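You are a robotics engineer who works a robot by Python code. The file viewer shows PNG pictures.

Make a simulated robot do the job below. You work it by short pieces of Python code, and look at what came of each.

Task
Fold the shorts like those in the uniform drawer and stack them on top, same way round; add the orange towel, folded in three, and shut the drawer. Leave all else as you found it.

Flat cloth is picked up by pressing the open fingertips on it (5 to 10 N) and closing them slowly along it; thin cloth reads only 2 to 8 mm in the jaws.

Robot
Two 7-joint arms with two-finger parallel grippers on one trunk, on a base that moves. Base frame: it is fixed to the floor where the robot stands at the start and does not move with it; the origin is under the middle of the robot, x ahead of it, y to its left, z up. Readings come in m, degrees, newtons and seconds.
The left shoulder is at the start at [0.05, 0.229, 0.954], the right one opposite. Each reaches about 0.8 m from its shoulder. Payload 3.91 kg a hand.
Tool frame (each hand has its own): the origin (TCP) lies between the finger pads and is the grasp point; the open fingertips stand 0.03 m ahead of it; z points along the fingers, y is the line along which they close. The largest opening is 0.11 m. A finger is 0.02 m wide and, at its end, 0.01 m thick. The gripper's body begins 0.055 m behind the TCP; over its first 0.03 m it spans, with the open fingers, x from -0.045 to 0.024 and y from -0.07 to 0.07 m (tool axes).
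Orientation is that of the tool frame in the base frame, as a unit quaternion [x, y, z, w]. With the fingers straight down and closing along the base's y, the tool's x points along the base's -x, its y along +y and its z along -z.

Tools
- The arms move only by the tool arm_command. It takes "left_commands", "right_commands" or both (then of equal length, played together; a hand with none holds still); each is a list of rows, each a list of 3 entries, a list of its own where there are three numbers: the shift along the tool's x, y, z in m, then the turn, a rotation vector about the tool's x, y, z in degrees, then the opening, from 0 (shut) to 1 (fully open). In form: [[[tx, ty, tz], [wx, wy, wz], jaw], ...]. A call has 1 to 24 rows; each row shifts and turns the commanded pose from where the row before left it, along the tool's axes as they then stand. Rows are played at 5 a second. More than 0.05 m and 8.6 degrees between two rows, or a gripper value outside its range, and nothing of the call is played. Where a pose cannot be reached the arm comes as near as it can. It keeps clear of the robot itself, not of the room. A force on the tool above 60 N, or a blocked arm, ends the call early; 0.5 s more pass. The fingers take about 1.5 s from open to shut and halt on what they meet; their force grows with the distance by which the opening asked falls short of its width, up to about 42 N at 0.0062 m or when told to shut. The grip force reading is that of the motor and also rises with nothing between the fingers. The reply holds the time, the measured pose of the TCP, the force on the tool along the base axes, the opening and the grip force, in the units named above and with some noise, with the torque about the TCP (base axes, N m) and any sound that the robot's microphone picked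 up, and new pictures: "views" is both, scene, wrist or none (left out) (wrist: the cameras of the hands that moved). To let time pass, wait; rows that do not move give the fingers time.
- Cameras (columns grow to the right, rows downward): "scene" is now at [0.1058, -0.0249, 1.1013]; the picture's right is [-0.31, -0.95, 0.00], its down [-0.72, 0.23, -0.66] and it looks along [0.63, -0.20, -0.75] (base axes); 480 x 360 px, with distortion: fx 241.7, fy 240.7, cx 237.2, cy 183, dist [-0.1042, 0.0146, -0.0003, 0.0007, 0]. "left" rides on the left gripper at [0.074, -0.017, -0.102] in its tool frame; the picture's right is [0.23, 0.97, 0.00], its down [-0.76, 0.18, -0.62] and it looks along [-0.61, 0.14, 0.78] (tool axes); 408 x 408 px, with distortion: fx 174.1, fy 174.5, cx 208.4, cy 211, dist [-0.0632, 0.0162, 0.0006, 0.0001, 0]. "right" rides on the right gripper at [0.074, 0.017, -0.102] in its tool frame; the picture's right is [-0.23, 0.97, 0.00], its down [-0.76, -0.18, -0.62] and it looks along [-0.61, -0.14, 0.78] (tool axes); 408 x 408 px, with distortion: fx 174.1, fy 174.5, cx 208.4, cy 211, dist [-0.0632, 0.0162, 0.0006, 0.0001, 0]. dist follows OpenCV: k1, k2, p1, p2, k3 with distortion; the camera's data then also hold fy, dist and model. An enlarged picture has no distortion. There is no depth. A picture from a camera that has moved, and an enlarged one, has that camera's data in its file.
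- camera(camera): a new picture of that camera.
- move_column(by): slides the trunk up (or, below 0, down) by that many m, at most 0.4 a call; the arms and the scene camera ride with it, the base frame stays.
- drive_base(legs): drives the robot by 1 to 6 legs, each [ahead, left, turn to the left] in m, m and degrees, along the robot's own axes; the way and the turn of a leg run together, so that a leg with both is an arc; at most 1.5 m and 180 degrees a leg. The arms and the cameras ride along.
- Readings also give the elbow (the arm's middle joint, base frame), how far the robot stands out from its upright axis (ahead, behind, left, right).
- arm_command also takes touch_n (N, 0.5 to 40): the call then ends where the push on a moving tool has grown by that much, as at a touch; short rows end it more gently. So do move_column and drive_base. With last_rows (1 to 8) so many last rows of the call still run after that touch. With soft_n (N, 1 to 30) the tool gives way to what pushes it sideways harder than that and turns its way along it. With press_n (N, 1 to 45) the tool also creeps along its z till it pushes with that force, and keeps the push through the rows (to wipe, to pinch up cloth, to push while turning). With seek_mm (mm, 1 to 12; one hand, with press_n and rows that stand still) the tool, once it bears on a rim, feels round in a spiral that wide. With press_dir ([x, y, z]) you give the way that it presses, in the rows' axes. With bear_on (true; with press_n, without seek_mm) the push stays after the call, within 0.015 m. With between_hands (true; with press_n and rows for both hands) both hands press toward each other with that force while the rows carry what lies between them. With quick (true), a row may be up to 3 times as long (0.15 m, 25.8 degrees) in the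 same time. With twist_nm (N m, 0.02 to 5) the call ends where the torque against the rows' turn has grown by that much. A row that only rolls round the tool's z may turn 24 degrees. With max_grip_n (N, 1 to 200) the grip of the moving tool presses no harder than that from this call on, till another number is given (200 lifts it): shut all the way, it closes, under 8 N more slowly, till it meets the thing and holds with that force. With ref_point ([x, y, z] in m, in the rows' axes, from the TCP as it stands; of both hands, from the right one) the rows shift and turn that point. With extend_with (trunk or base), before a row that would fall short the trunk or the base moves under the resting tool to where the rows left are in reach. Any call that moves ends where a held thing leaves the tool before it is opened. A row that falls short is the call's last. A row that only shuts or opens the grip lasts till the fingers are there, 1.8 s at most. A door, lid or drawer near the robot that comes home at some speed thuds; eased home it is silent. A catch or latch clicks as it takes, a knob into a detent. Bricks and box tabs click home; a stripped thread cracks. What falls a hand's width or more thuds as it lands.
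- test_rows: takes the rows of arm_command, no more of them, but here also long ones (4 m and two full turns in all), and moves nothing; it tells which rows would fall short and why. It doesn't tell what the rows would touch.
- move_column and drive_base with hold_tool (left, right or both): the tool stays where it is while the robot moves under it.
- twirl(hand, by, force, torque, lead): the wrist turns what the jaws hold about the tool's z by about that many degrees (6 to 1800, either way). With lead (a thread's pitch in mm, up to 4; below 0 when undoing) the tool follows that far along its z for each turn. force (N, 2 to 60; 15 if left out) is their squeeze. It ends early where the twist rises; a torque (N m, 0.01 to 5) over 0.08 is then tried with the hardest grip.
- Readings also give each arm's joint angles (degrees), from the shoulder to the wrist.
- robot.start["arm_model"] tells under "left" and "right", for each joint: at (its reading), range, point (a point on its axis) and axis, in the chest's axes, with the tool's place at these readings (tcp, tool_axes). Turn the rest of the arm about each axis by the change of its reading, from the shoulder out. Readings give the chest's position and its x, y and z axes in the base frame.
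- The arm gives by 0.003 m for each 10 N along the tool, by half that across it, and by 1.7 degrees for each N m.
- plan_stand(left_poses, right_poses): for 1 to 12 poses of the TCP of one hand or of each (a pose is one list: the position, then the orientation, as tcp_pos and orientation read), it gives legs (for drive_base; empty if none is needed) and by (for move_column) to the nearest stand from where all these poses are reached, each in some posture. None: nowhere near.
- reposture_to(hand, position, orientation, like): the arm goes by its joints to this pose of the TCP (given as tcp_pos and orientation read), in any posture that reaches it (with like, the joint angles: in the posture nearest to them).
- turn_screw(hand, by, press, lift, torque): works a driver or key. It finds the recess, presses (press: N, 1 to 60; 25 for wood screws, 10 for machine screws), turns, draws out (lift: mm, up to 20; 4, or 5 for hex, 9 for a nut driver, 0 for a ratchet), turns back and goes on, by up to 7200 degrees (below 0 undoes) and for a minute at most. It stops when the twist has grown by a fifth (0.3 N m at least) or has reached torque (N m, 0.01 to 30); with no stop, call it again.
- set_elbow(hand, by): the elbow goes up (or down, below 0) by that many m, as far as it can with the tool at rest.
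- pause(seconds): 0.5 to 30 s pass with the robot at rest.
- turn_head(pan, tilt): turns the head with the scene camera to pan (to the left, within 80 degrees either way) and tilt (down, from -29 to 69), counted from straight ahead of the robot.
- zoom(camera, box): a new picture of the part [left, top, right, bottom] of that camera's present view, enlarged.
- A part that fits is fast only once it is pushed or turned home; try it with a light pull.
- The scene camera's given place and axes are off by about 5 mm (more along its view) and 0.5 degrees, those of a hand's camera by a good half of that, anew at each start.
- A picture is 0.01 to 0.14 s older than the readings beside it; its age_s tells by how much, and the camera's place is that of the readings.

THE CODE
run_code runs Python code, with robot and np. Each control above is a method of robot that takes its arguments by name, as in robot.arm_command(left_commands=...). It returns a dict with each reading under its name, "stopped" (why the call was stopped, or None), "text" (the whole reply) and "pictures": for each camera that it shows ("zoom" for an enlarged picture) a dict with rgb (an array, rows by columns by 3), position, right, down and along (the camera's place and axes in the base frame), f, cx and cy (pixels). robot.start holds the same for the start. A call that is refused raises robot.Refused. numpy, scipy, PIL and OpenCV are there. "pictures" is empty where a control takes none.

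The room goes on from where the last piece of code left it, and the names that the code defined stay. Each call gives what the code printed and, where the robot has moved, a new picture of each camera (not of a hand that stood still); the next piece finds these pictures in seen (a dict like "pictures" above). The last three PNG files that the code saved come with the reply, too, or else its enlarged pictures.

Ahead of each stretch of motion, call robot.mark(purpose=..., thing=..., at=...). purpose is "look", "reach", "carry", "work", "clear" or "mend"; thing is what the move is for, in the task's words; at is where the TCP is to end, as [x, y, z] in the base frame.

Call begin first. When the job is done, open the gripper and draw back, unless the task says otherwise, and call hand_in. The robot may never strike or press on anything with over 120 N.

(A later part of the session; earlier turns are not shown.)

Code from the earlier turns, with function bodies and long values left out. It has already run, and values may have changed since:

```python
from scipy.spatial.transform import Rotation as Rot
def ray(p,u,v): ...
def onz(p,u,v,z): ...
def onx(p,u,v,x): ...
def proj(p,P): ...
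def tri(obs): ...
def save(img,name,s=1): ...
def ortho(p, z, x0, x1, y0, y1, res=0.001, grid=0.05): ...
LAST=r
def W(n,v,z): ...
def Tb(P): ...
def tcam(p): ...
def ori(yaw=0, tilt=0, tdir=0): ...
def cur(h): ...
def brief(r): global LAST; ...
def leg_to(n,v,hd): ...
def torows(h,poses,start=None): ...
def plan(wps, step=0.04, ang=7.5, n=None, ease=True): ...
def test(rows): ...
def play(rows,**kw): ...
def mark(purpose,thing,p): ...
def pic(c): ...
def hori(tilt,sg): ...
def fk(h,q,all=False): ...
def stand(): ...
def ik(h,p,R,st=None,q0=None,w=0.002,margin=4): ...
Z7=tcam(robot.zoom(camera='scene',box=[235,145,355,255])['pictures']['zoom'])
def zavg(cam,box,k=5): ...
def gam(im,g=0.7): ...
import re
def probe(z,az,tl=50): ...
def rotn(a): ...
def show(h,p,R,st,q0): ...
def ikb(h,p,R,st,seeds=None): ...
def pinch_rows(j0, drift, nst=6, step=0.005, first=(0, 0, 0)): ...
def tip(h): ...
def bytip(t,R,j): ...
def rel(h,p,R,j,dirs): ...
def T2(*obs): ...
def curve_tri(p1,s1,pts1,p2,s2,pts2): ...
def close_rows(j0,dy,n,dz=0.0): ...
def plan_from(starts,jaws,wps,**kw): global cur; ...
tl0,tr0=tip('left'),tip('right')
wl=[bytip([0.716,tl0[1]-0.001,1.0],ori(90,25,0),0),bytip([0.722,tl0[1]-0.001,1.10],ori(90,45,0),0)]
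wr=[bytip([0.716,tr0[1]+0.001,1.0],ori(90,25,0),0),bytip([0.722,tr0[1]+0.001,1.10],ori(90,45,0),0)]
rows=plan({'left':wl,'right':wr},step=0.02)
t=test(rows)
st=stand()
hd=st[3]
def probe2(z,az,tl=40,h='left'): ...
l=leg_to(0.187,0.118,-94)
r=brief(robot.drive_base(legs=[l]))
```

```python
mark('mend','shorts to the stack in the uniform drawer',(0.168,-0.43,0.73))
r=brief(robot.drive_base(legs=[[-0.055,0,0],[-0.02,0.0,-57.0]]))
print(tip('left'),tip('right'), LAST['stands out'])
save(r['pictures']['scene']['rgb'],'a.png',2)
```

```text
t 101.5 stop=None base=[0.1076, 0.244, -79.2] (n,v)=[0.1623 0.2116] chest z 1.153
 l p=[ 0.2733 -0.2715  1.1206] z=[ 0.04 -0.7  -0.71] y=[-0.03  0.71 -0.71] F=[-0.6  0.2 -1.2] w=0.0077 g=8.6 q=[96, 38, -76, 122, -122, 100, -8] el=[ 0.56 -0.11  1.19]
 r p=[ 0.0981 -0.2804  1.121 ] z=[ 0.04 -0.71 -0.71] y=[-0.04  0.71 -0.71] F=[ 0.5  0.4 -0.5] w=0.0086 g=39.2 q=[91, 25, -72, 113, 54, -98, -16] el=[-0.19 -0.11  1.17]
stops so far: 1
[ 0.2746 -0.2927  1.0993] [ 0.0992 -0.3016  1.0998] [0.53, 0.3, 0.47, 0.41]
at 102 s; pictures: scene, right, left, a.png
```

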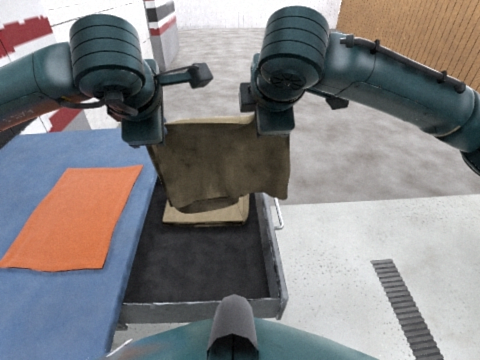

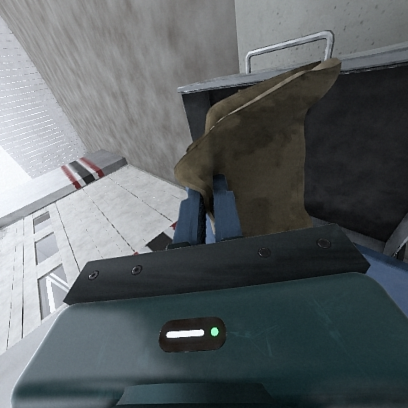

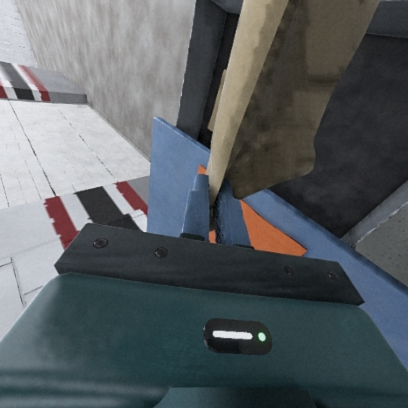

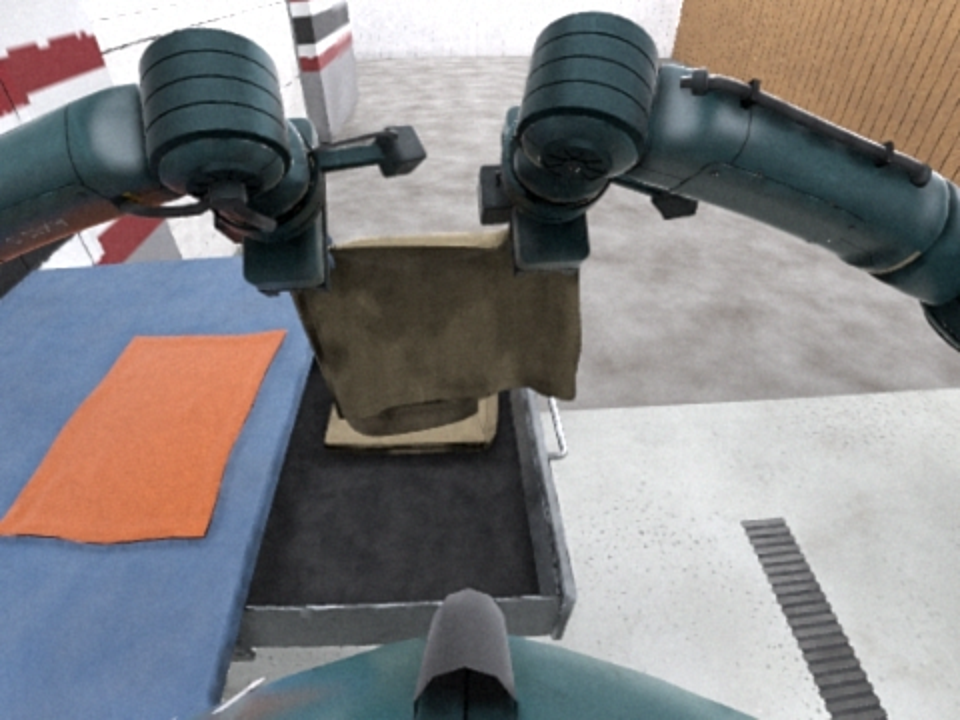

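```python
S14=tcam(seen['scene']); L14=tcam(seen['left']); R14=tcam(seen['right'])
A=zavg('scene',[110,150,310,330],3); save(gam(A['rgb']),'a.png',2)
print('stack fold ends',onz(S14,326/2,444/2,0.672),onz(S14,490/2,444/2,0.672))
print('left wall top',onz(S14,250/2,607/2,0.775),onz(S14,550/2,597/2,0.775),'front panel end',onz(S14,570/2,598/2,0.785))
print('table edge',onz(S14,240/2,620/2,0.821),onz(S14,300/2,375/2,0.821))
print('towel',[onz(S14,u/2,v/2,0.824)[:2] for u,v in [(205,536),(0,533),(135,337),(287,330)]])
print('hem outer corner',tri([(S14,575/2,398/2),(R14,341,60)]))
print('hem inner corner',tri([(S14,343/2,413/2),(L14,314,170)]))
for u,v in [(355,432),(400,434),(440,424),(477,410)]:
    o,d=ray(S14,u/2,v/2); print([ (o+d*(vv-o[1])/d[1]).round(3) for vv in (-0.29,-0.31,-0.33)])
print('L wall, R wall',onz(R14,180,89,0.785), )
save(gam(R14['rgb']),'b.png',2); save(gam(L14['rgb']),'c.png',2)
```

```text
stack fold ends [ 0.3848 -0.4261  0.672 ] [ 0.108  -0.4144  0.672 ]
left wall top [ 0.3961 -0.1124  0.775 ] [ 0.0657 -0.1132  0.775 ] front panel end [ 0.046  -0.1068  0.785 ]
table edge [ 0.3827 -0.0815  0.821 ] [ 0.3953 -0.4389  0.821 ]
towel [array([ 0.4477, -0.1731]), array([ 0.7102, -0.1734]), array([ 0.709 , -0.5454]), array([ 0.4409, -0.5483])]
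hem outer corner (array([ 0.0353, -0.2597,  0.9397]), [0.0018377946006652823, 0.0018377946006652912])
hem inner corner (array([ 0.271 , -0.2471,  0.9398]), [0.007942053409851902, 0.00794205340985204])
[array([ 0.286, -0.29 ,  0.86 ]), array([ 0.292, -0.31 ,  0.837]), array([ 0.299, -0.33 ,  0.813])]
[array([ 0.231, -0.29 ,  0.854]), array([ 0.235, -0.31 ,  0.83 ]), array([ 0.239, -0.33 ,  0.806])]
[array([ 0.182, -0.29 ,  0.87 ]), array([ 0.183, -0.31 ,  0.847]), array([ 0.184, -0.33 ,  0.824])]
[array([ 0.137, -0.29 ,  0.892]), array([ 0.136, -0.31 ,  0.871]), array([ 0.135, -0.33 ,  0.849])]
L wall, R wall [ 0.058  -0.7292  0.785 ]
at 105 s; pictures: a.png, b.png, c.png
```

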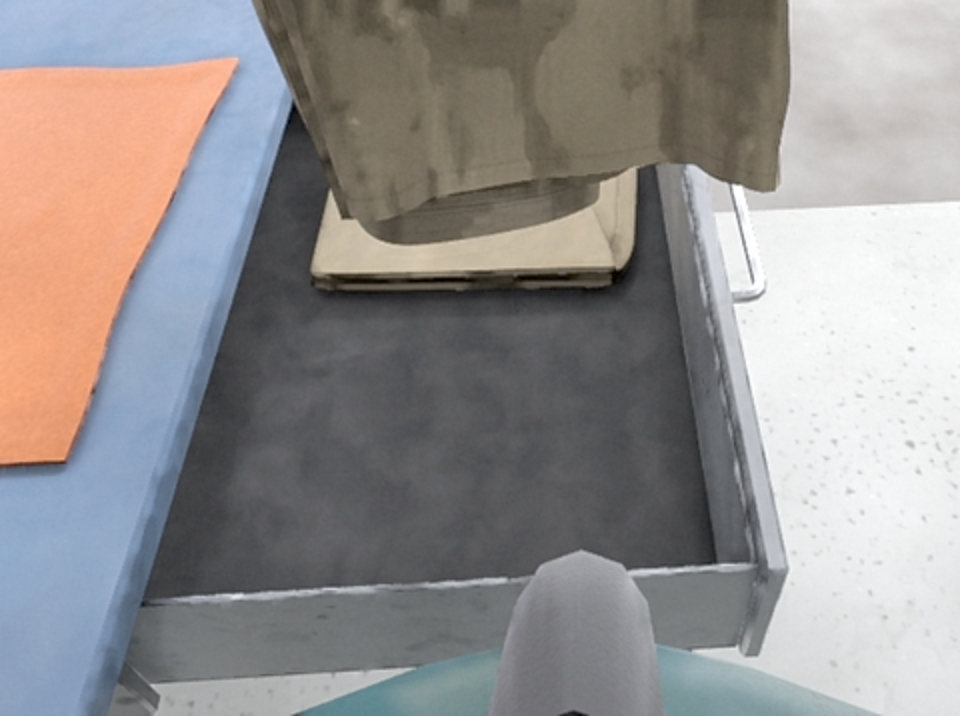

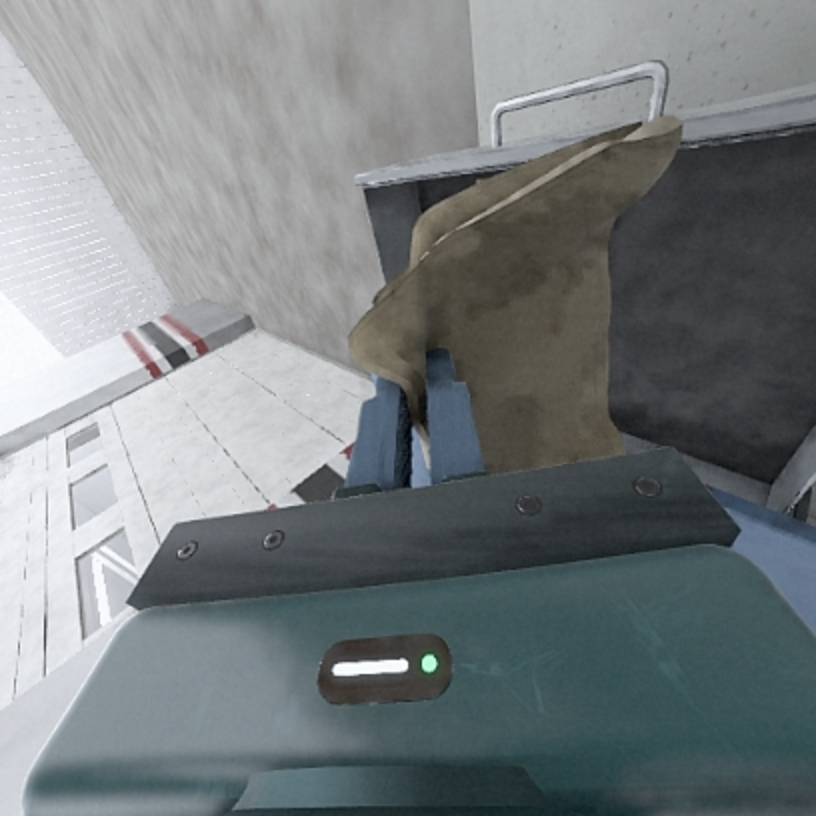

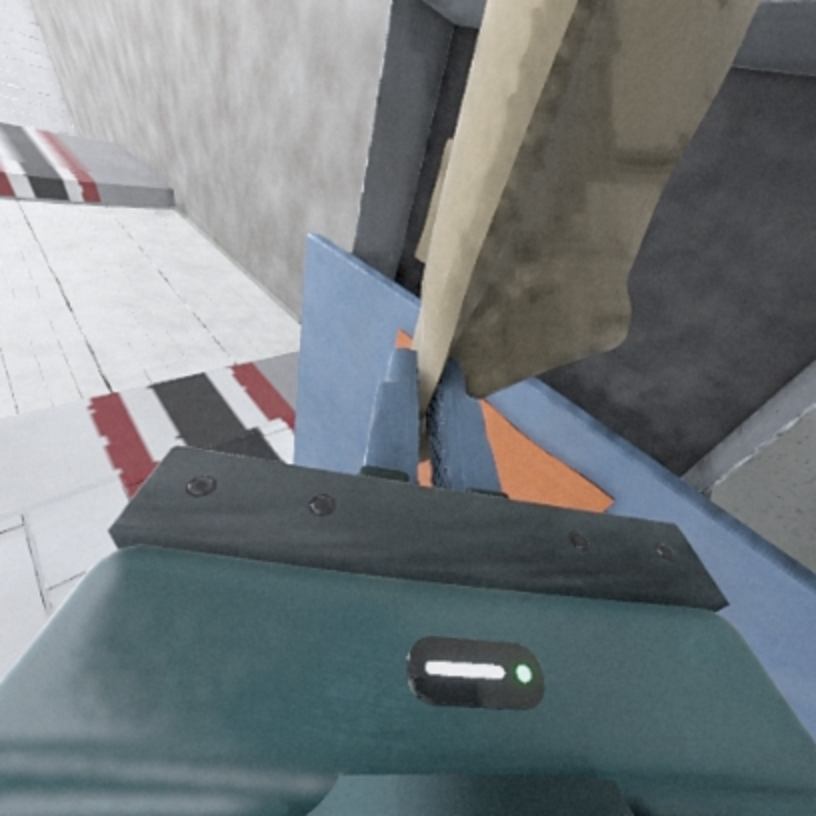

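```python
def ikq(h,p,R,st,q0):
    q,e,a,el=ik(h,p,R,st,q0,w=0.0007,margin=2); return q,e,a,el
for s in ((0.185,0.11,1.154,-95),(0.185,0.10,1.08,-95),(0.185,0.07,1.04,-95),(0.185,0.05,1.03,-95)):
    print(s)
    for tv,tz,th in ((-0.74,1.03,85),(-0.76,1.03,85),(-0.78,1.03,85),(-0.76,0.93,82),(-0.78,0.93,82),(-0.448,0.705,38)):
        R=rotn(-th)*ori(0); o=[]
        for h,n in (('left',0.335),('right',0.16)):
            q,e,a,el=ikq(h,bytip([n,tv,tz],R,0)[0],R,s,LAST[h+'_joint angles']); o.append('%s e=%.3f el=%s'%(q.round(0),e,el.round(2)))
        print('  ',tv,tz,*o)
```

```text
(0.185, 0.11, 1.154, -95)
   -0.74 1.03 [  99.    9. -145.   44. -162.   31.   39.] e=0.005 el=[ 0.42 -0.27  1.18] [ 80. -19. -96.   8.  -7. -20.  12.] e=0.031 el=[ 0.05 -0.21  1.1 ]
   -0.76 1.03 [  93.    6. -145.   30. -162.   24.   38.] e=0.005 el=[ 0.4  -0.27  1.15] [ 81. -19. -93.   8.  -9. -18.  11.] e=0.049 el=[ 0.05 -0.21  1.11]
   -0.78 1.03 [  82.   -1. -145.    5. -162.   11.   38.] e=0.003 el=[ 0.37 -0.26  1.1 ] [ 81. -18. -94.   8.  -8. -17.  11.] e=0.067 el=[ 0.04 -0.21  1.11]
   -0.76 0.93 [  74.   -2. -145.    4. -162.   13.   38.] e=0.007 el=[ 0.36 -0.25  1.06] [ 73. -18. -92.   8. -22. -18.  21.] e=0.068 el=[ 0.04 -0.21  1.07]
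   -0.78 0.93 [  75.   -1. -145.    4. -162.   12.   38.] e=0.025 el=[ 0.37 -0.25  1.06] [ 73. -17. -91.   8. -22. -16.  20.] e=0.086 el=[ 0.04 -0.21  1.07]
   -0.448 0.705 [  58.   39.  -98.   92. -161.   55.   -2.] e=0.000 el=[ 0.57 -0.19  1.02] [ 57.   7. -96.  70.  21. -60.  -8.] e=0.000 el=[-0.09 -0.18  0.98]
(0.185, 0.1, 1.08, -95)
   -0.74 1.03 [ 109.   13. -145.   56. -162.   32.   38.] e=0.002 el=[ 0.44 -0.27  1.17] [ 87. -20. -99.   8.  12. -22.  -3.] e=0.015 el=[ 0.05 -0.22  1.06]
   -0.76 1.03 [ 105.   11. -145.   46. -162.   27.   38.] e=0.001 el=[ 0.43 -0.27  1.15] [ 87. -19. -92.   8.   7. -20.  -5.] e=0.032 el=[ 0.05 -0.22  1.06]
   -0.78 1.03 [  98.    9. -135.   33. -162.   21.   28.] e=0.000 el=[ 0.42 -0.28  1.11] [ 86. -19. -83.   8.  -1. -18.  -7.] e=0.051 el=[ 0.04 -0.23  1.06]
   -0.76 0.93 [  94.    7. -145.   36. -162.   26.   39.] e=0.004 el=[ 0.41 -0.28  1.08] [ 79. -19. -95.   8.  -5. -19.   8.] e=0.043 el=[ 0.05 -0.22  1.02]
   -0.78 0.93 [  80.   -1. -137.    4. -162.   10.   30.] e=0.002 el=[ 0.36 -0.27  1.01] [ 79. -18. -90.   7.  -7. -17.   6.] e=0.061 el=[ 0.04 -0.22  1.03]
   -0.448 0.705 [  65.   45.  -96.  105. -155.   64.   -5.] e=0.000 el=[ 0.59 -0.2   0.98] [ 64.  11. -93.  84.  26. -70.  -8.] e=0.000 el=[-0.11 -0.2   0.94]
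(0.185, 0.07, 1.04, -95)
   -0.74 1.03 [ 118.   17. -145.   69. -162.   36.   37.] e=0.000 el=[ 0.47 -0.28  1.17] [ 91. -10. -92.  31.  11. -37.  -7.] e=0.000 el=[-0.   -0.27  1.05]
   -0.76 1.03 [ 113.   18. -139.   61. -162.   33.   31.] e=0.000 el=[ 0.47 -0.29  1.14] [ 91. -21. -97.   8.  21. -23. -12.] e=0.005 el=[ 0.06 -0.25  1.04]
   -0.78 1.03 [ 105.   19. -125.   52. -162.   31.   17.] e=0.000 el=[ 0.47 -0.3   1.11] [ 91. -20. -96.   8.  20. -21. -12.] e=0.023 el=[ 0.05 -0.25  1.04]
   -0.76 0.93 [ 105.   13. -145.   57. -162.   34.   39.] e=0.003 el=[ 0.44 -0.3   1.1 ] [  83.  -20. -101.    8.   10.  -22.    1.] e=0.011 el=[ 0.05 -0.25  1.  ]
   -0.78 0.93 [ 102.   11. -145.   47. -162.   29.   38.] e=0.002 el=[ 0.43 -0.31  1.09] [ 82. -20. -92.   8.   2. -20.  -1.] e=0.029 el=[ 0.05 -0.25  1.  ]
   -0.448 0.705 [  68.   49.  -96.  115. -153.   70.   -3.] e=0.000 el=[ 0.61 -0.22  0.96] [ 66.  14. -92.  95.  28. -78.  -6.] e=0.000 el=[-0.13 -0.23  0.92]
(0.185, 0.05, 1.03, -95)
   -0.74 1.03 [ 122.   19. -145.   75. -162.   39.   37.] e=0.000 el=[ 0.48 -0.29  1.17] [ 92.  -4. -89.  44.  10. -44.  -8.] e=0.000 el=[-0.03 -0.29  1.04]
   -0.76 1.03 [ 116.   21. -138.   69. -162.   37.   30.] e=0.000 el=[ 0.48 -0.3   1.15] [ 92. -10. -91.  31.  13. -37.  -9.] e=0.000 el=[-0.   -0.29  1.04]
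   -0.78 1.03 [ 109.   22. -127.   61. -162.   35.   19.] e=0.000 el=[ 0.48 -0.31  1.12] [ 92. -21. -97.   8.  23. -24. -14.] e=0.005 el=[ 0.06 -0.27  1.04]
   -0.76 0.93 [ 109.   15. -145.   65. -162.   38.   38.] e=0.003 el=[ 0.45 -0.31  1.12] [ 84. -12. -96.  26.   5. -33.   1.] e=0.000 el=[ 0.01 -0.28  1.  ]
   -0.78 0.93 [ 106.   13. -145.   58. -162.   34.   38.] e=0.003 el=[ 0.44 -0.32  1.1 ] [  84.  -21. -102.    8.   13.  -22.   -1.] e=0.010 el=[ 0.05 -0.27  1.  ]
   -0.448 0.705 [  68.   50.  -96.  120. -153.   73.   -2.] e=0.000 el=[ 0.62 -0.24  0.95] [ 67.  15. -93. 101.  28. -82.  -4.] e=0.000 el=[-0.13 -0.25  0.91]
at 105 s; pictures: none, as the robot has not moved
```

```python
mark('carry','shorts to the stack in the uniform drawer',(0.168,-0.43,0.73))
r=brief(robot.move_column(by=-0.12))
print(tip('left'),tip('right'), LAST['stands out'])
st=stand(); hd=st[3]
def probe3(z,y,tl,h='left'):
    a=np.radians(hd); f=np.array([np.cos(a),np.sin(a),0]); l=np.array([-np.sin(a),np.cos(a),0]); c=np.array([st[0],st[1],0])
    Rr=ori(hd+(0 if h=='left' else 0),tl,hd+180)
    zt=Rr.as_matrix()[:,2]; ds=np.arange(0.34,0.03,-0.02)
    p0=c+f*0.42+l*(0.2 if h=='left' else -0.2)+[0,0,0.85]
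    poses=[(p0,ori(hd+30),0.0),(c+f*0.38+l*y+[0,0,z+0.04],Rr,0.0)]+[(c+f*d+l*y+[0,0,z]-0.03*zt,Rr,0.0) for d in ds]
    t=robot.test_rows(**{h+'_commands':torows(h,poses)})['text']
    m=re.search(r'\(row (\d+): ([^;]*); short by ([\d.]+)',t)
    if not m: return t[:60]
    k=int(m.group(1)); return (round(ds[max(k-3,0)]+float(m.group(3))-0.007,3), k, m.group(2))
for y in (0.0,0.08,0.14):
    for z in (0.79,0.72,0.67,0.64,0.62,0.60,0.58):
        print(y,z,probe3(z,y,45 if z>0.66 else 35))
```

```text
t 107.2 stop=None base=[0.1075, 0.244, -79.2] (n,v)=[0.1622 0.2116] chest z 1.034
 l p=[ 0.2725 -0.2717  1.0014] z=[ 0.04 -0.7  -0.71] y=[-0.04  0.71 -0.7 ] F=[-0.5  0.1 -1.3] w=0.0077 g=8.6 q=[97, 38, -76, 122, -122, 100, -8] el=[ 0.56 -0.11  1.07]
 r p=[ 0.0978 -0.2808  1.0023] z=[ 0.04 -0.71 -0.71] y=[-0.04  0.7  -0.71] F=[ 0.8  0.6 -0.9] w=0.0086 g=39.4 q=[92, 25, -72, 113, 54, -97, -16] el=[-0.19 -0.11  1.05]
stops so far: 1
[ 0.2738 -0.2928  0.9801] [ 0.0988 -0.3021  0.9811] [0.53, 0.3, 0.47, 0.41]
0.0 0.79 (np.float64(0.105), 15, "the arm would meet the robot's body")
0.0 0.72 (np.float64(0.105), 15, "the arm would meet the robot's body")
0.0 0.67 (np.float64(0.152), 13, "the arm would meet the robot's body")
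0.0 0.64 (np.float64(0.163), 12, "the arm would meet the robot's body")
0.0 0.62 (np.float64(0.163), 12, "the arm would meet the robot's body")
0.0 0.6 (np.float64(0.163), 12, "the arm would meet the robot's body")
0.0 0.58 (np.float64(0.163), 12, "the arm would meet the robot's body")
0.08 0.79 (np.float64(0.105), 15, "the arm would meet the robot's body")
0.08 0.72 (np.float64(0.105), 15, "the arm would meet the robot's body")
0.08 0.67 (np.float64(0.152), 13, "the arm would meet the robot's body")
0.08 0.64 (np.float64(0.164), 12, "the arm would meet the robot's body")
0.08 0.62 (np.float64(0.163), 12, "the arm would meet the robot's body")
0.08 0.6 (np.float64(0.163), 12, "the arm would meet the robot's body")
0.08 0.58 (np.float64(0.163), 12, "the arm would meet the robot's body")
0.14 0.79 (np.float64(0.105), 15, "the arm would meet the robot's body")
0.14 0.72 (np.float64(0.105), 15, "the arm would meet the robot's body")
0.14 0.67 (np.float64(0.152), 13, "the arm would meet the robot's body")
0.14 0.64 (np.float64(0.164), 12, "the arm would meet the robot's body")
0.14 0.62 (np.float64(0.164), 12, "the arm would meet the robot's body")
0.14 0.6 (np.float64(0.163), 12, "the arm would meet the robot's body")
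0.14 0.58 (np.float64(0.163), 12, "the arm would meet the robot's body")
at 108 s; pictures: scene, right, left
```

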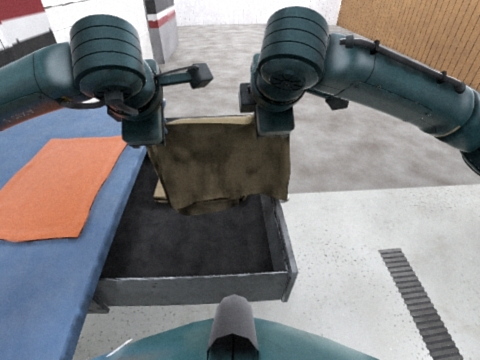

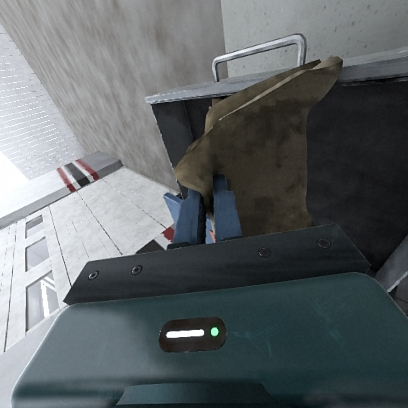

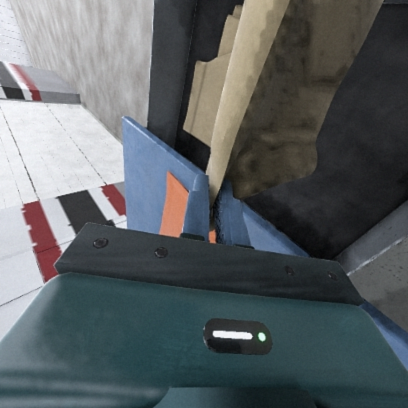

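```python
l=leg_to(0.203,0.082,-90); print(l)
r=brief(robot.drive_base(legs=[l]))
print(tip('left'),tip('right'),stand())
save(r['pictures']['scene']['rgb'],'a.png',2)
for tv,tz,th,dn in ((-0.75,1.03,85,-0.02),(-0.765,1.03,85,-0.025),(-0.775,1.03,85,-0.025),(-0.765,1.03,75,-0.025)):
    R=rotn(-th)*ori(0); R1=rotn(-(th+45)/2)*ori(0)
    w={h:[bytip([n+dn,-0.6,1.02],R1,0),bytip([n+dn,tv,tz],R,0),bytip([n+dn,tv+0.003,0.96],R,0)] for h,n in (('left',0.344),('right',0.168))}
    print(tv,th); test(plan(w,step=0.03))
```

```text
[0.1285384394520176, 0.04404102696555887, 2.9000000000000057]
t 109.8 stop=None base=[0.1815, 0.1252, -76.2] (n,v)=[0.206  0.0787] chest z 1.034
 l p=[ 0.3367 -0.3962  1.0006] z=[ 0.08 -0.7  -0.71] y=[-0.07  0.71 -0.7 ] F=[-0.3 -0.1 -1.2] w=0.0077 g=8.2 q=[96, 38, -76, 122, -122, 100, -8] el=[ 0.61 -0.22  1.07]
 r p=[ 0.1626 -0.4133  1.0007] z=[ 0.07 -0.7  -0.71] y=[-0.07  0.7  -0.71] F=[ 0.9  0.2 -0.7] w=0.0086 g=39.3 q=[91, 25, -72, 113, 54, -97, -16] el=[-0.14 -0.26  1.05]
stops so far: 1
[ 0.3391 -0.4172  0.9793] [ 0.1648 -0.4344  0.9795] (np.float64(0.204812763608697), np.float64(0.08058524593849672), np.float64(1.0338), np.float64(-89.9))
-0.75 85
15 rows: every row is in reach
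-0.765 85
15 rows: every row is in reach
-0.775 85
16 rows: every row is in reach
-0.765 75
15 rows: every row is in reach
at 111 s; pictures: scene, right, left, a.png
```

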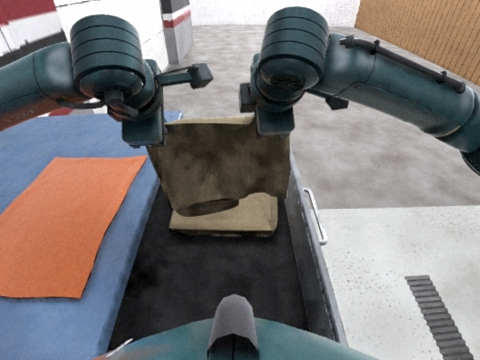

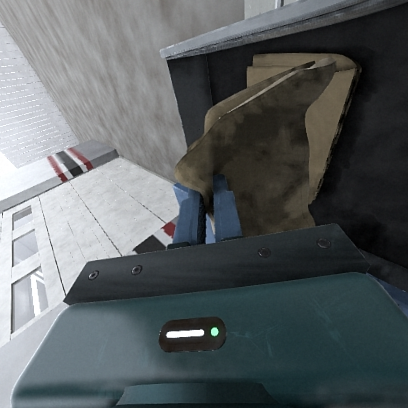

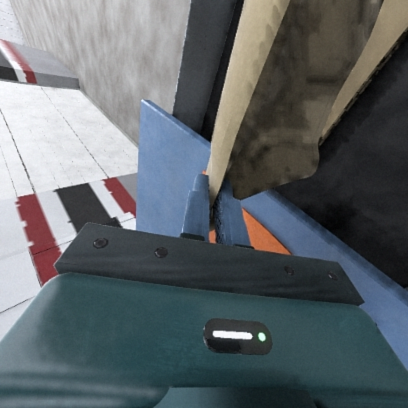

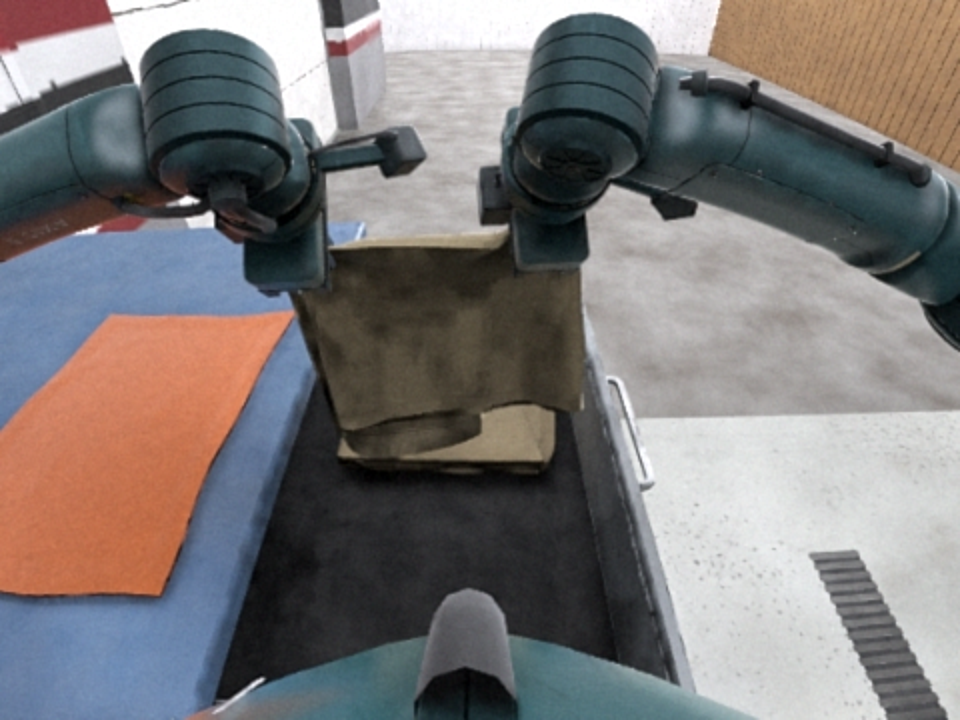

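```python
S15=tcam(seen['scene']); L15=tcam(seen['left']); R15=tcam(seen['right'])
save(ortho(R15,0.678,0.0,0.45,-0.8,-0.35,res=0.0006,grid=0.02),'a.png')
B=zavg('right',[150,10,380,240],3); save(gam(B['rgb']),'b.png',2.2)
print('rim corner',onz(R15,160,52,0.785))
for tv,tz,th,dn in ((-0.785,1.03,85,-0.025),(-0.79,1.03,90,-0.03),(-0.78,1.03,88,-0.02)):
    R=rotn(-th)*ori(0); R1=rotn(-(th+45)/2)*ori(0)
    w={h:[bytip([n+dn,-0.6,1.02],R1,0),bytip([n+dn,tv,tz],R,0),bytip([n+dn,tv+0.003,0.96],R,0)] for h,n in (('left',0.344),('right',0.169))}
    print(tv,th); test(plan(w,step=0.03))
```

```text
rim corner [ 0.0565 -0.7449  0.785 ]
-0.785 85
16 rows: right hand would fall short: row 13 (row 13: the arm is stretched; short by 0.011 m and 3.0 degrees; no clear posture reaches the last pose from here; it does with the base 0.1 m ahead and 0.0 to the left; with extend_with the robot looks for a place from which the rows are in reach)
-0.79 90
16 rows: left hand would fall short: row 15 (row 15: joint 3 at its end (1 is at the shoulder); short by 0.013 m and 0.0 degrees; the last pose is in reach with the trunk moved by -0.05 m; with extend_with the robot looks for a place from which the rows are in reach)
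right hand would fall short: row 13 (row 13: the arm is stretched; short by 0.009 m and 3.0 degrees; no clear posture reaches the last pose from here; it does with the base 0.1 m ahead and 0.0 to the left; with extend_with the robot looks for a place from which the rows are in reach)
-0.78 88
16 rows: right hand would fall short: row 13 (row 13: joint 4 at its end (1 is at the shoulder); short by 0.005 m and 2.0 degrees; no clear posture reaches the last pose from here; it does with the base 0.1 m ahead and 0.0 to the left; with extend_with the robot looks for a place from which the rows are in reach)
at 115 s; pictures: scene, a.png, b.png
```

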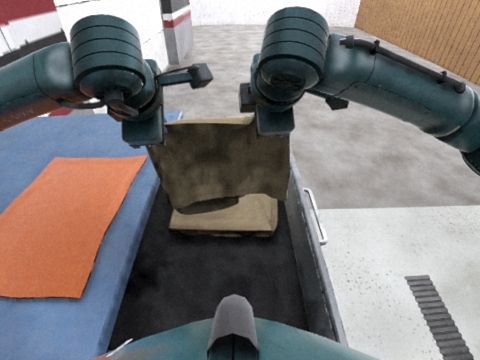

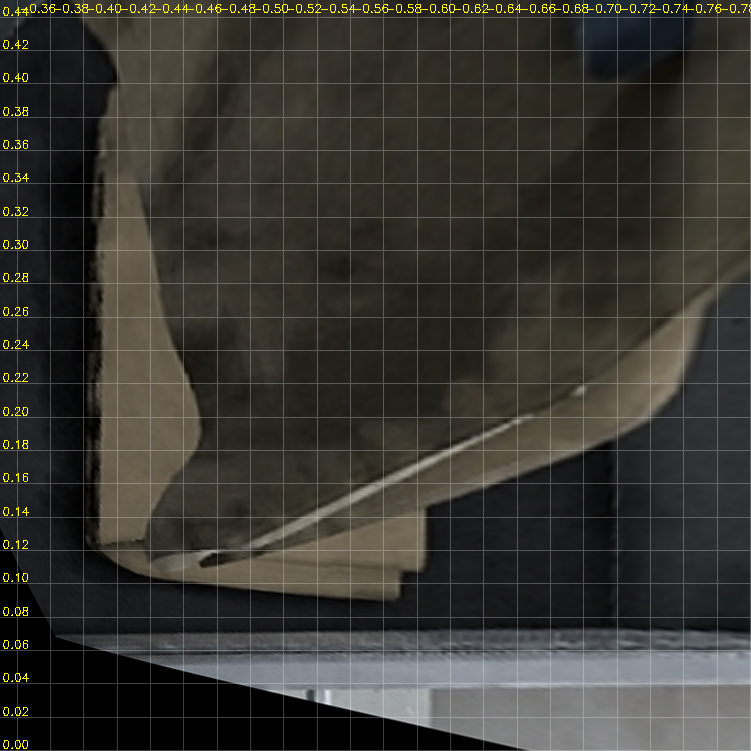

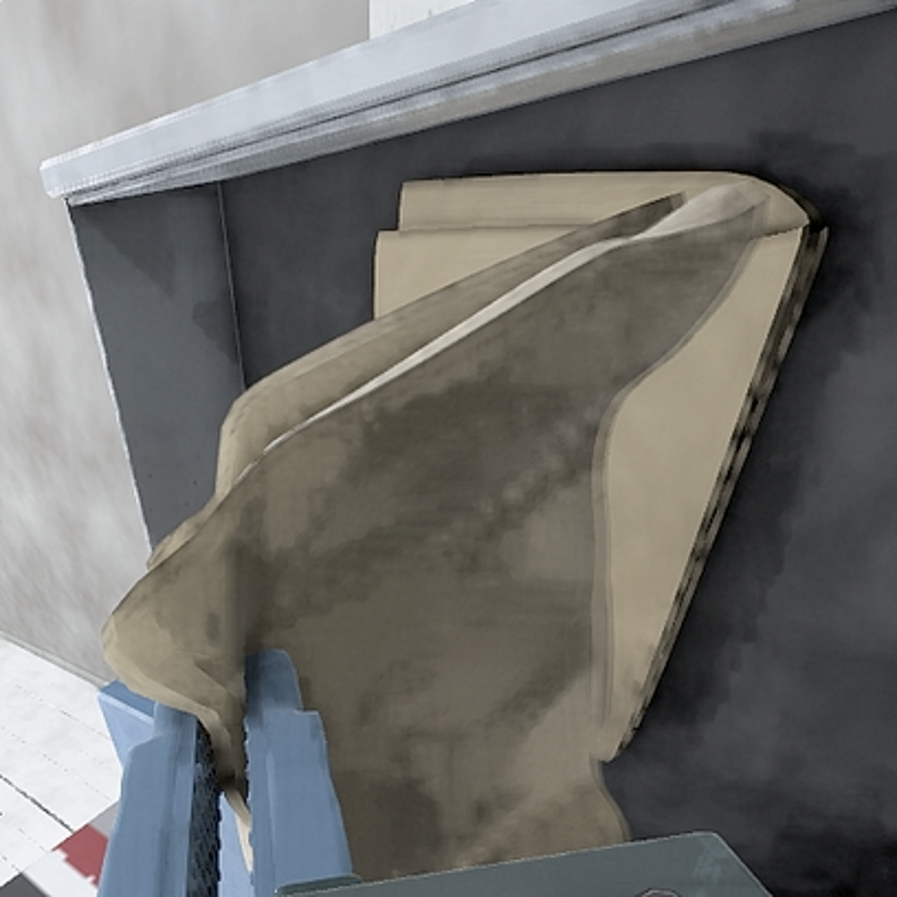

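```python
NL,NR=0.344,0.169
def both(tv,tz,th,dn=0.0,j=0.0):
    R=rotn(-th)*ori(0); return {h:bytip([n+dn,tv,tz],R,j) for h,n in (('left',NL),('right',NR))}
def seq(*ps): return {h:[p[h] for p in ps] for h in ('left','right')}
w=seq(both(-0.6,1.02,65,-0.02),both(-0.773,1.03,85,-0.025))
rows=plan(w,step=0.028); t=test(rows)
if 'every row' in t['text']:
    mark('carry','shorts to the stack in the uniform drawer',w['right'][-1][0])
    r=play(rows,views='both'); print(tip('left'),tip('right'))
    A=zavg('scene',[150,90,320,240],2); save(gam(A['rgb']),'a.png',2)
    save(gam(r['pictures']['left']['rgb']),'b.png',2);save(gam(r['pictures']['right']['rgb']),'c.png',2)
```

```text
14 rows: every row is in reach
t 118.4 stop=None base=[0.1818, 0.1248, -76.2] (n,v)=[0.2062 0.0782] chest z 1.033
 l p=[ 0.3177 -0.7437  1.0331] z=[-0.   -1.   -0.09] y=[ 0.01  0.09 -1.  ] F=[-2.1  0.1 -1.5] w=0.0077 g=8.0 q=[94, 5, -96, 33, -162, 28, -9] el=[ 0.44 -0.28  1.05]
 r p=[ 0.1445 -0.743   1.033 ] z=[ 0.   -1.   -0.09] y=[-0.    0.09 -1.  ] F=[ 2.   0.6 -0.5] w=0.0074 g=34.4 q=[90, -6, -80, 20, 8, -27, -18] el=[ 0.03 -0.28  1.04]
left joints allow a turn about the tool's z of: [190.0, -180.0]
right joints allow a turn about the tool's z of: [210.0, -170.0]
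stops so far: 1
[ 0.3176 -0.7736  1.0303] [ 0.1447 -0.7729  1.0304]
at 119 s; pictures: scene, right, left, a.png, b.png, c.png
```

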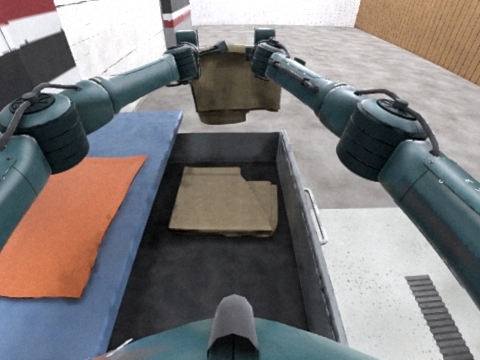

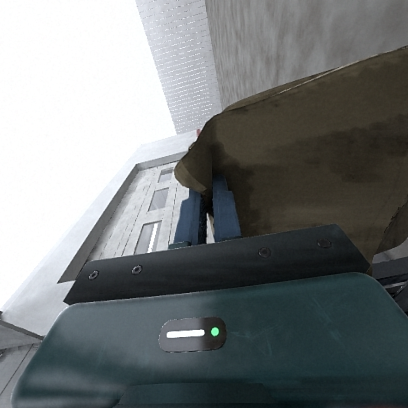

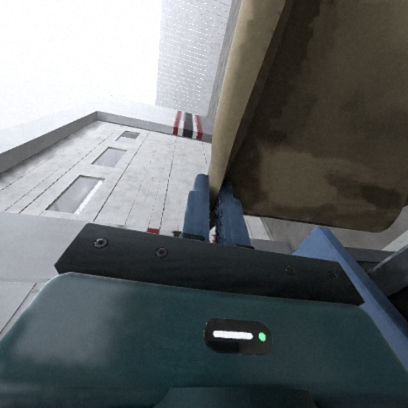

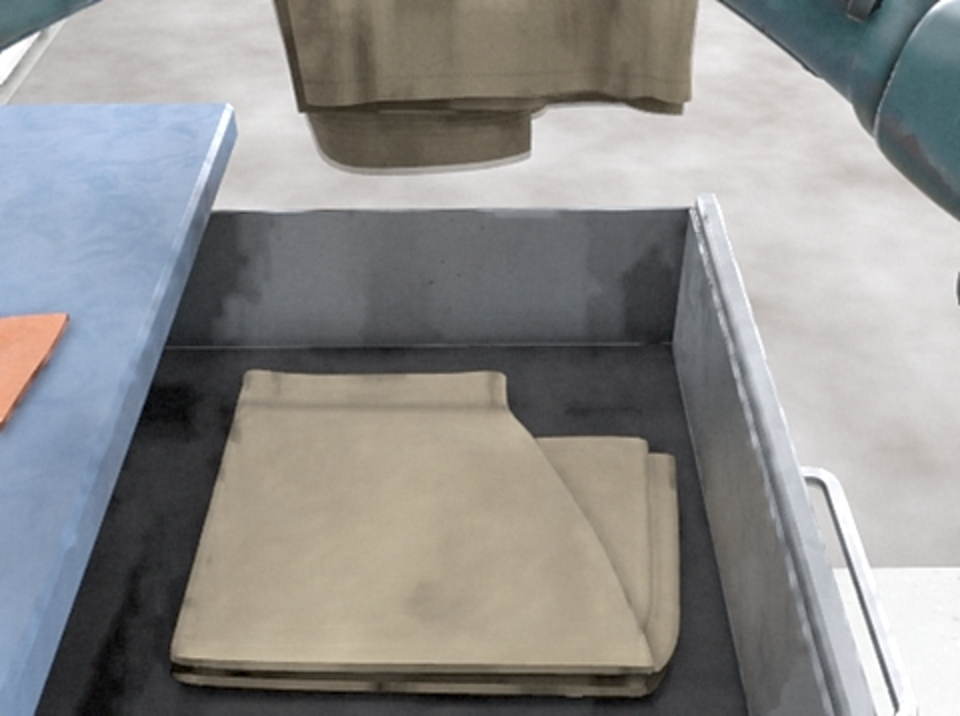

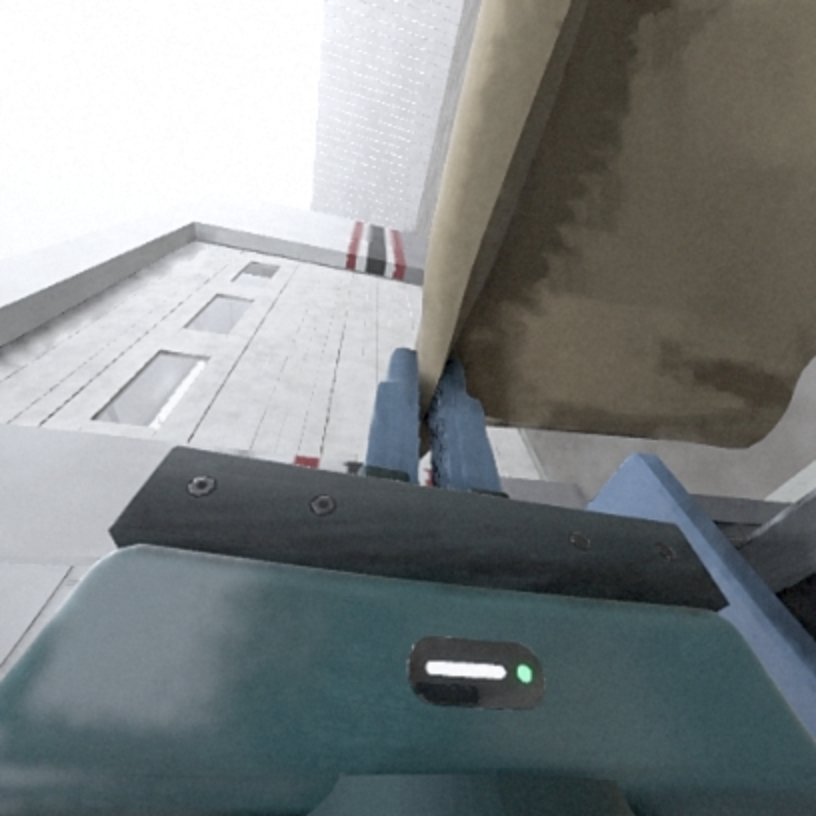

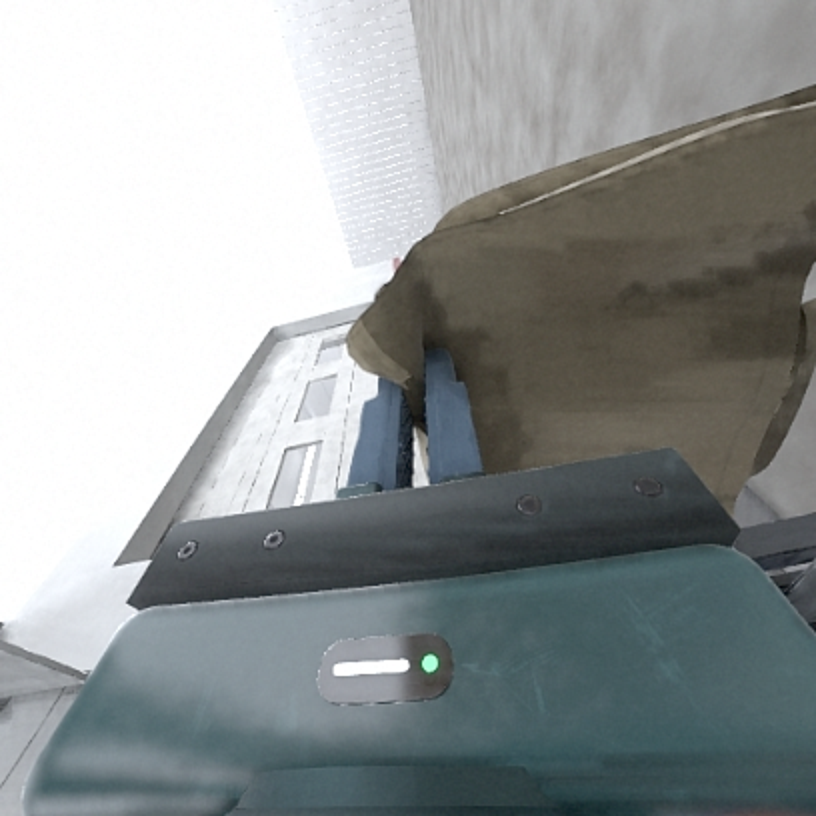

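```python
S16=A; R16=pic('right'); L16=pic('left')
A=zavg('scene',[180,85,300,150],3); save(gam(A['rgb']),'a.png',2)
Bq=zavg('right',[330,100,408,300],3); save(gam(Bq['rgb']),'b.png',2)
def ony(p,u,v,y):
    o,d=ray(p,u,v); return o+d*(y-o[1])/d[1]
print('rim',ony(S16,400/2,210/2,-0.738),'foot',ony(S16,400/2,347/2,-0.733))
for u,v in [(318,150),(350,171),(400,171),(470,167),(530,155)]:
    print([ony(S16,u/2,v/2,y).round(3) for y in (-0.74,-0.76,-0.78)])
for u,v in [(305,108),(450,97),(690,100)]:
    print('hem',[ony(S16,u/2,v/2,y).round(3) for y in (-0.72,-0.74,-0.76,-0.78)])
print('near corner',tri([(S16,652/2,668/2),(B,805/2.2,228/2.2),(Z7,390/2,603/2)]))
print('hem corner',tri([(S16,646/2,438/2),(B,378/2.2,232/2.2)]))
print('waist corner',tri([(S16,505/2,372/2),(Z7,751/2,312/2)]),tri([(S16,246/2,371/2),(Z7,556/2,86/2)]))
print('far corner',tri([(S16,174/2,657/2),(Z7,164/2,201/2)]))
save(ortho(S16,0.68,0.0,0.45,-0.8,-0.35,res=0.0006,grid=0.02),'c.png')
```

```text
rim [ 0.2701 -0.738   0.7815] foot [ 0.2762 -0.733   0.6639]
[array([ 0.324, -0.74 ,  0.827]), array([ 0.327, -0.76 ,  0.816]), array([ 0.331, -0.78 ,  0.806])]
[array([ 0.303, -0.74 ,  0.811]), array([ 0.306, -0.76 ,  0.8  ]), array([ 0.309, -0.78 ,  0.789])]
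[array([ 0.269, -0.74 ,  0.811]), array([ 0.27, -0.76,  0.8 ]), array([ 0.272, -0.78 ,  0.789])]
[array([ 0.22 , -0.74 ,  0.814]), array([ 0.22 , -0.76 ,  0.803]), array([ 0.221, -0.78 ,  0.793])]
[array([ 0.179, -0.74 ,  0.823]), array([ 0.178, -0.76 ,  0.813]), array([ 0.177, -0.78 ,  0.802])]
hem [array([ 0.326, -0.72 ,  0.867]), array([ 0.329, -0.74 ,  0.857]), array([ 0.333, -0.76 ,  0.848]), array([ 0.336, -0.78 ,  0.838])]
hem [array([ 0.232, -0.72 ,  0.874]), array([ 0.233, -0.74 ,  0.865]), array([ 0.233, -0.76 ,  0.856]), array([ 0.234, -0.78 ,  0.846])]
hem [array([ 0.077, -0.72 ,  0.872]), array([ 0.074, -0.74 ,  0.863]), array([ 0.07 , -0.76 ,  0.854]), array([ 0.066, -0.78 ,  0.844])]
near corner (array([ 0.1187, -0.4093,  0.6893]), [0.0014407650789229711, 0.004856198717335097, 0.0038953416431765178])
hem corner (array([ 0.1052, -0.5834,  0.7037]), [0.0013814191141501907, 0.0013814191141503515])
waist corner (array([ 0.195 , -0.6759,  0.6836]), [0.0006551352271722665, 0.0006551352271723766]) (array([ 0.3853, -0.682 ,  0.6812]), [0.0006527847734720467, 0.0006527847734720297])
far corner (array([ 0.3817, -0.4191,  0.6879]), [0.0015816422665731974, 0.0015816422665732228])
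at 122 s; pictures: a.png, b.png, c.png
```

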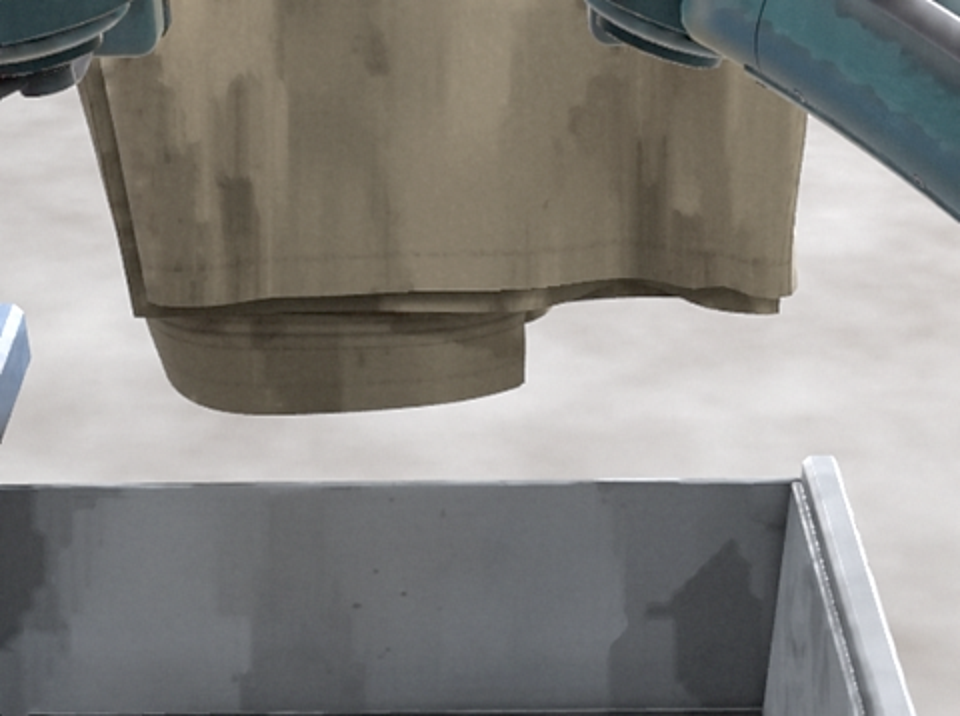

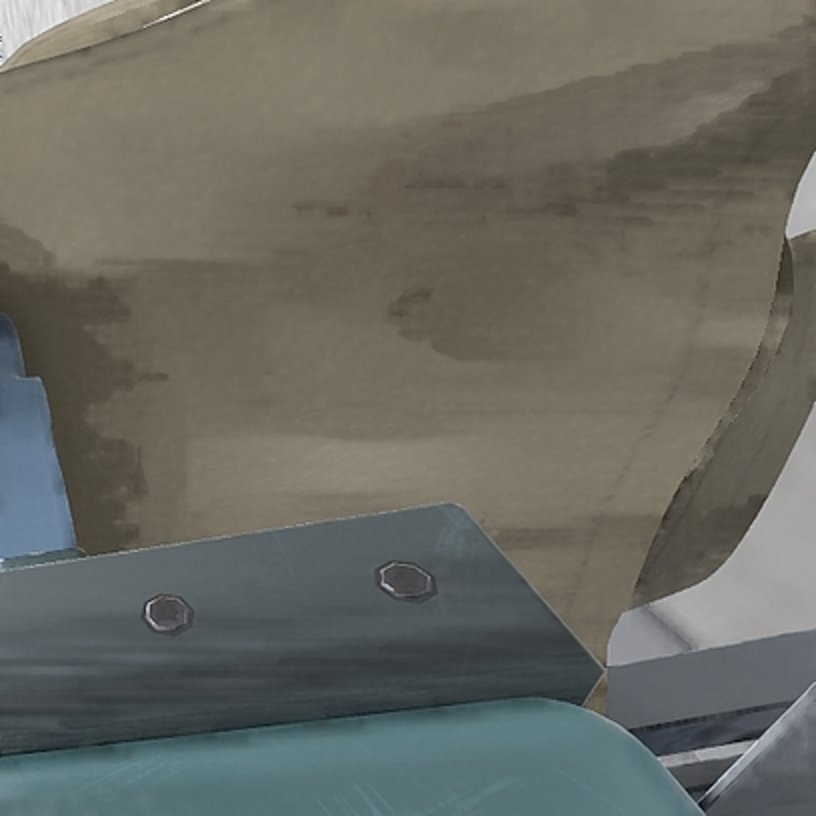

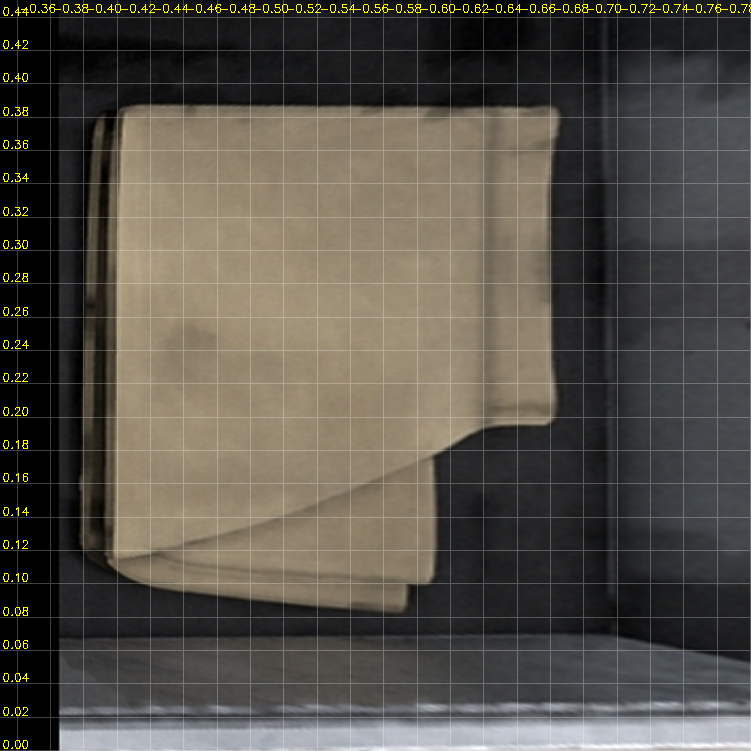

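```python
curve_tri(A,2,[(200,405),(270,414),(350,411),(430,404)],Bq,2,[(815,400),(790,455),(760,510),(735,555),(705,580),(640,605)])
NL,NR=0.3435,0.170
w=seq(both(-0.776,0.995,85,-0.025),both(-0.774,0.96,85,-0.025))
rows=plan(w,step=0.018); t=test(rows)
if 'every row' in t['text']:
    r=play(rows,views='both'); print(tip('left'),tip('right'))
    A=zavg('scene',[170,85,310,190],2); save(gam(A['rgb']),'a.png',2)
    save(gam(r['pictures']['left']['rgb']),'b.png',2);save(gam(r['pictures']['right']['rgb']),'c.png',2)
```

```text
[ 0.317  -0.7791  0.7963] 0.0 105
   [ 0.2863 -0.773   0.7952] 0.0001 66
   [ 0.252  -0.7763  0.7948] 0.0 26
   [ 0.22   -0.7703  0.8048] 0.004 0
5 rows: every row is in reach
t 123.3 stop=None base=[0.1818, 0.1247, -76.2] (n,v)=[0.2062 0.0781] chest z 1.034
 l p=[ 0.3191 -0.7448  0.9627] z=[ 0.   -1.   -0.08] y=[-0.    0.08 -1.  ] F=[-2.7  0.2 -1.3] w=0.0077 g=8.1 q=[94, 0, -130, 30, -165, 25, 27] el=[ 0.42 -0.28  1.04]
 r p=[ 0.1463 -0.7438  0.9629] z=[ 0.   -1.   -0.09] y=[ 0.01  0.09 -1.  ] F=[ 3.1  0.7 -0.3] w=0.0074 g=34.3 q=[84, -11, -85, 10, -4, -21, -1] el=[ 0.06 -0.27  1.01]
left joints allow a turn about the tool's z of: [210.0, -150.0]
right joints allow a turn about the tool's z of: [180.0, -180.0]
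stops so far: 1
[ 0.3191 -0.7747  0.9603] [ 0.1464 -0.7737  0.9602]
at 124 s; pictures: scene, right, left, a.png, b.png, c.png
```

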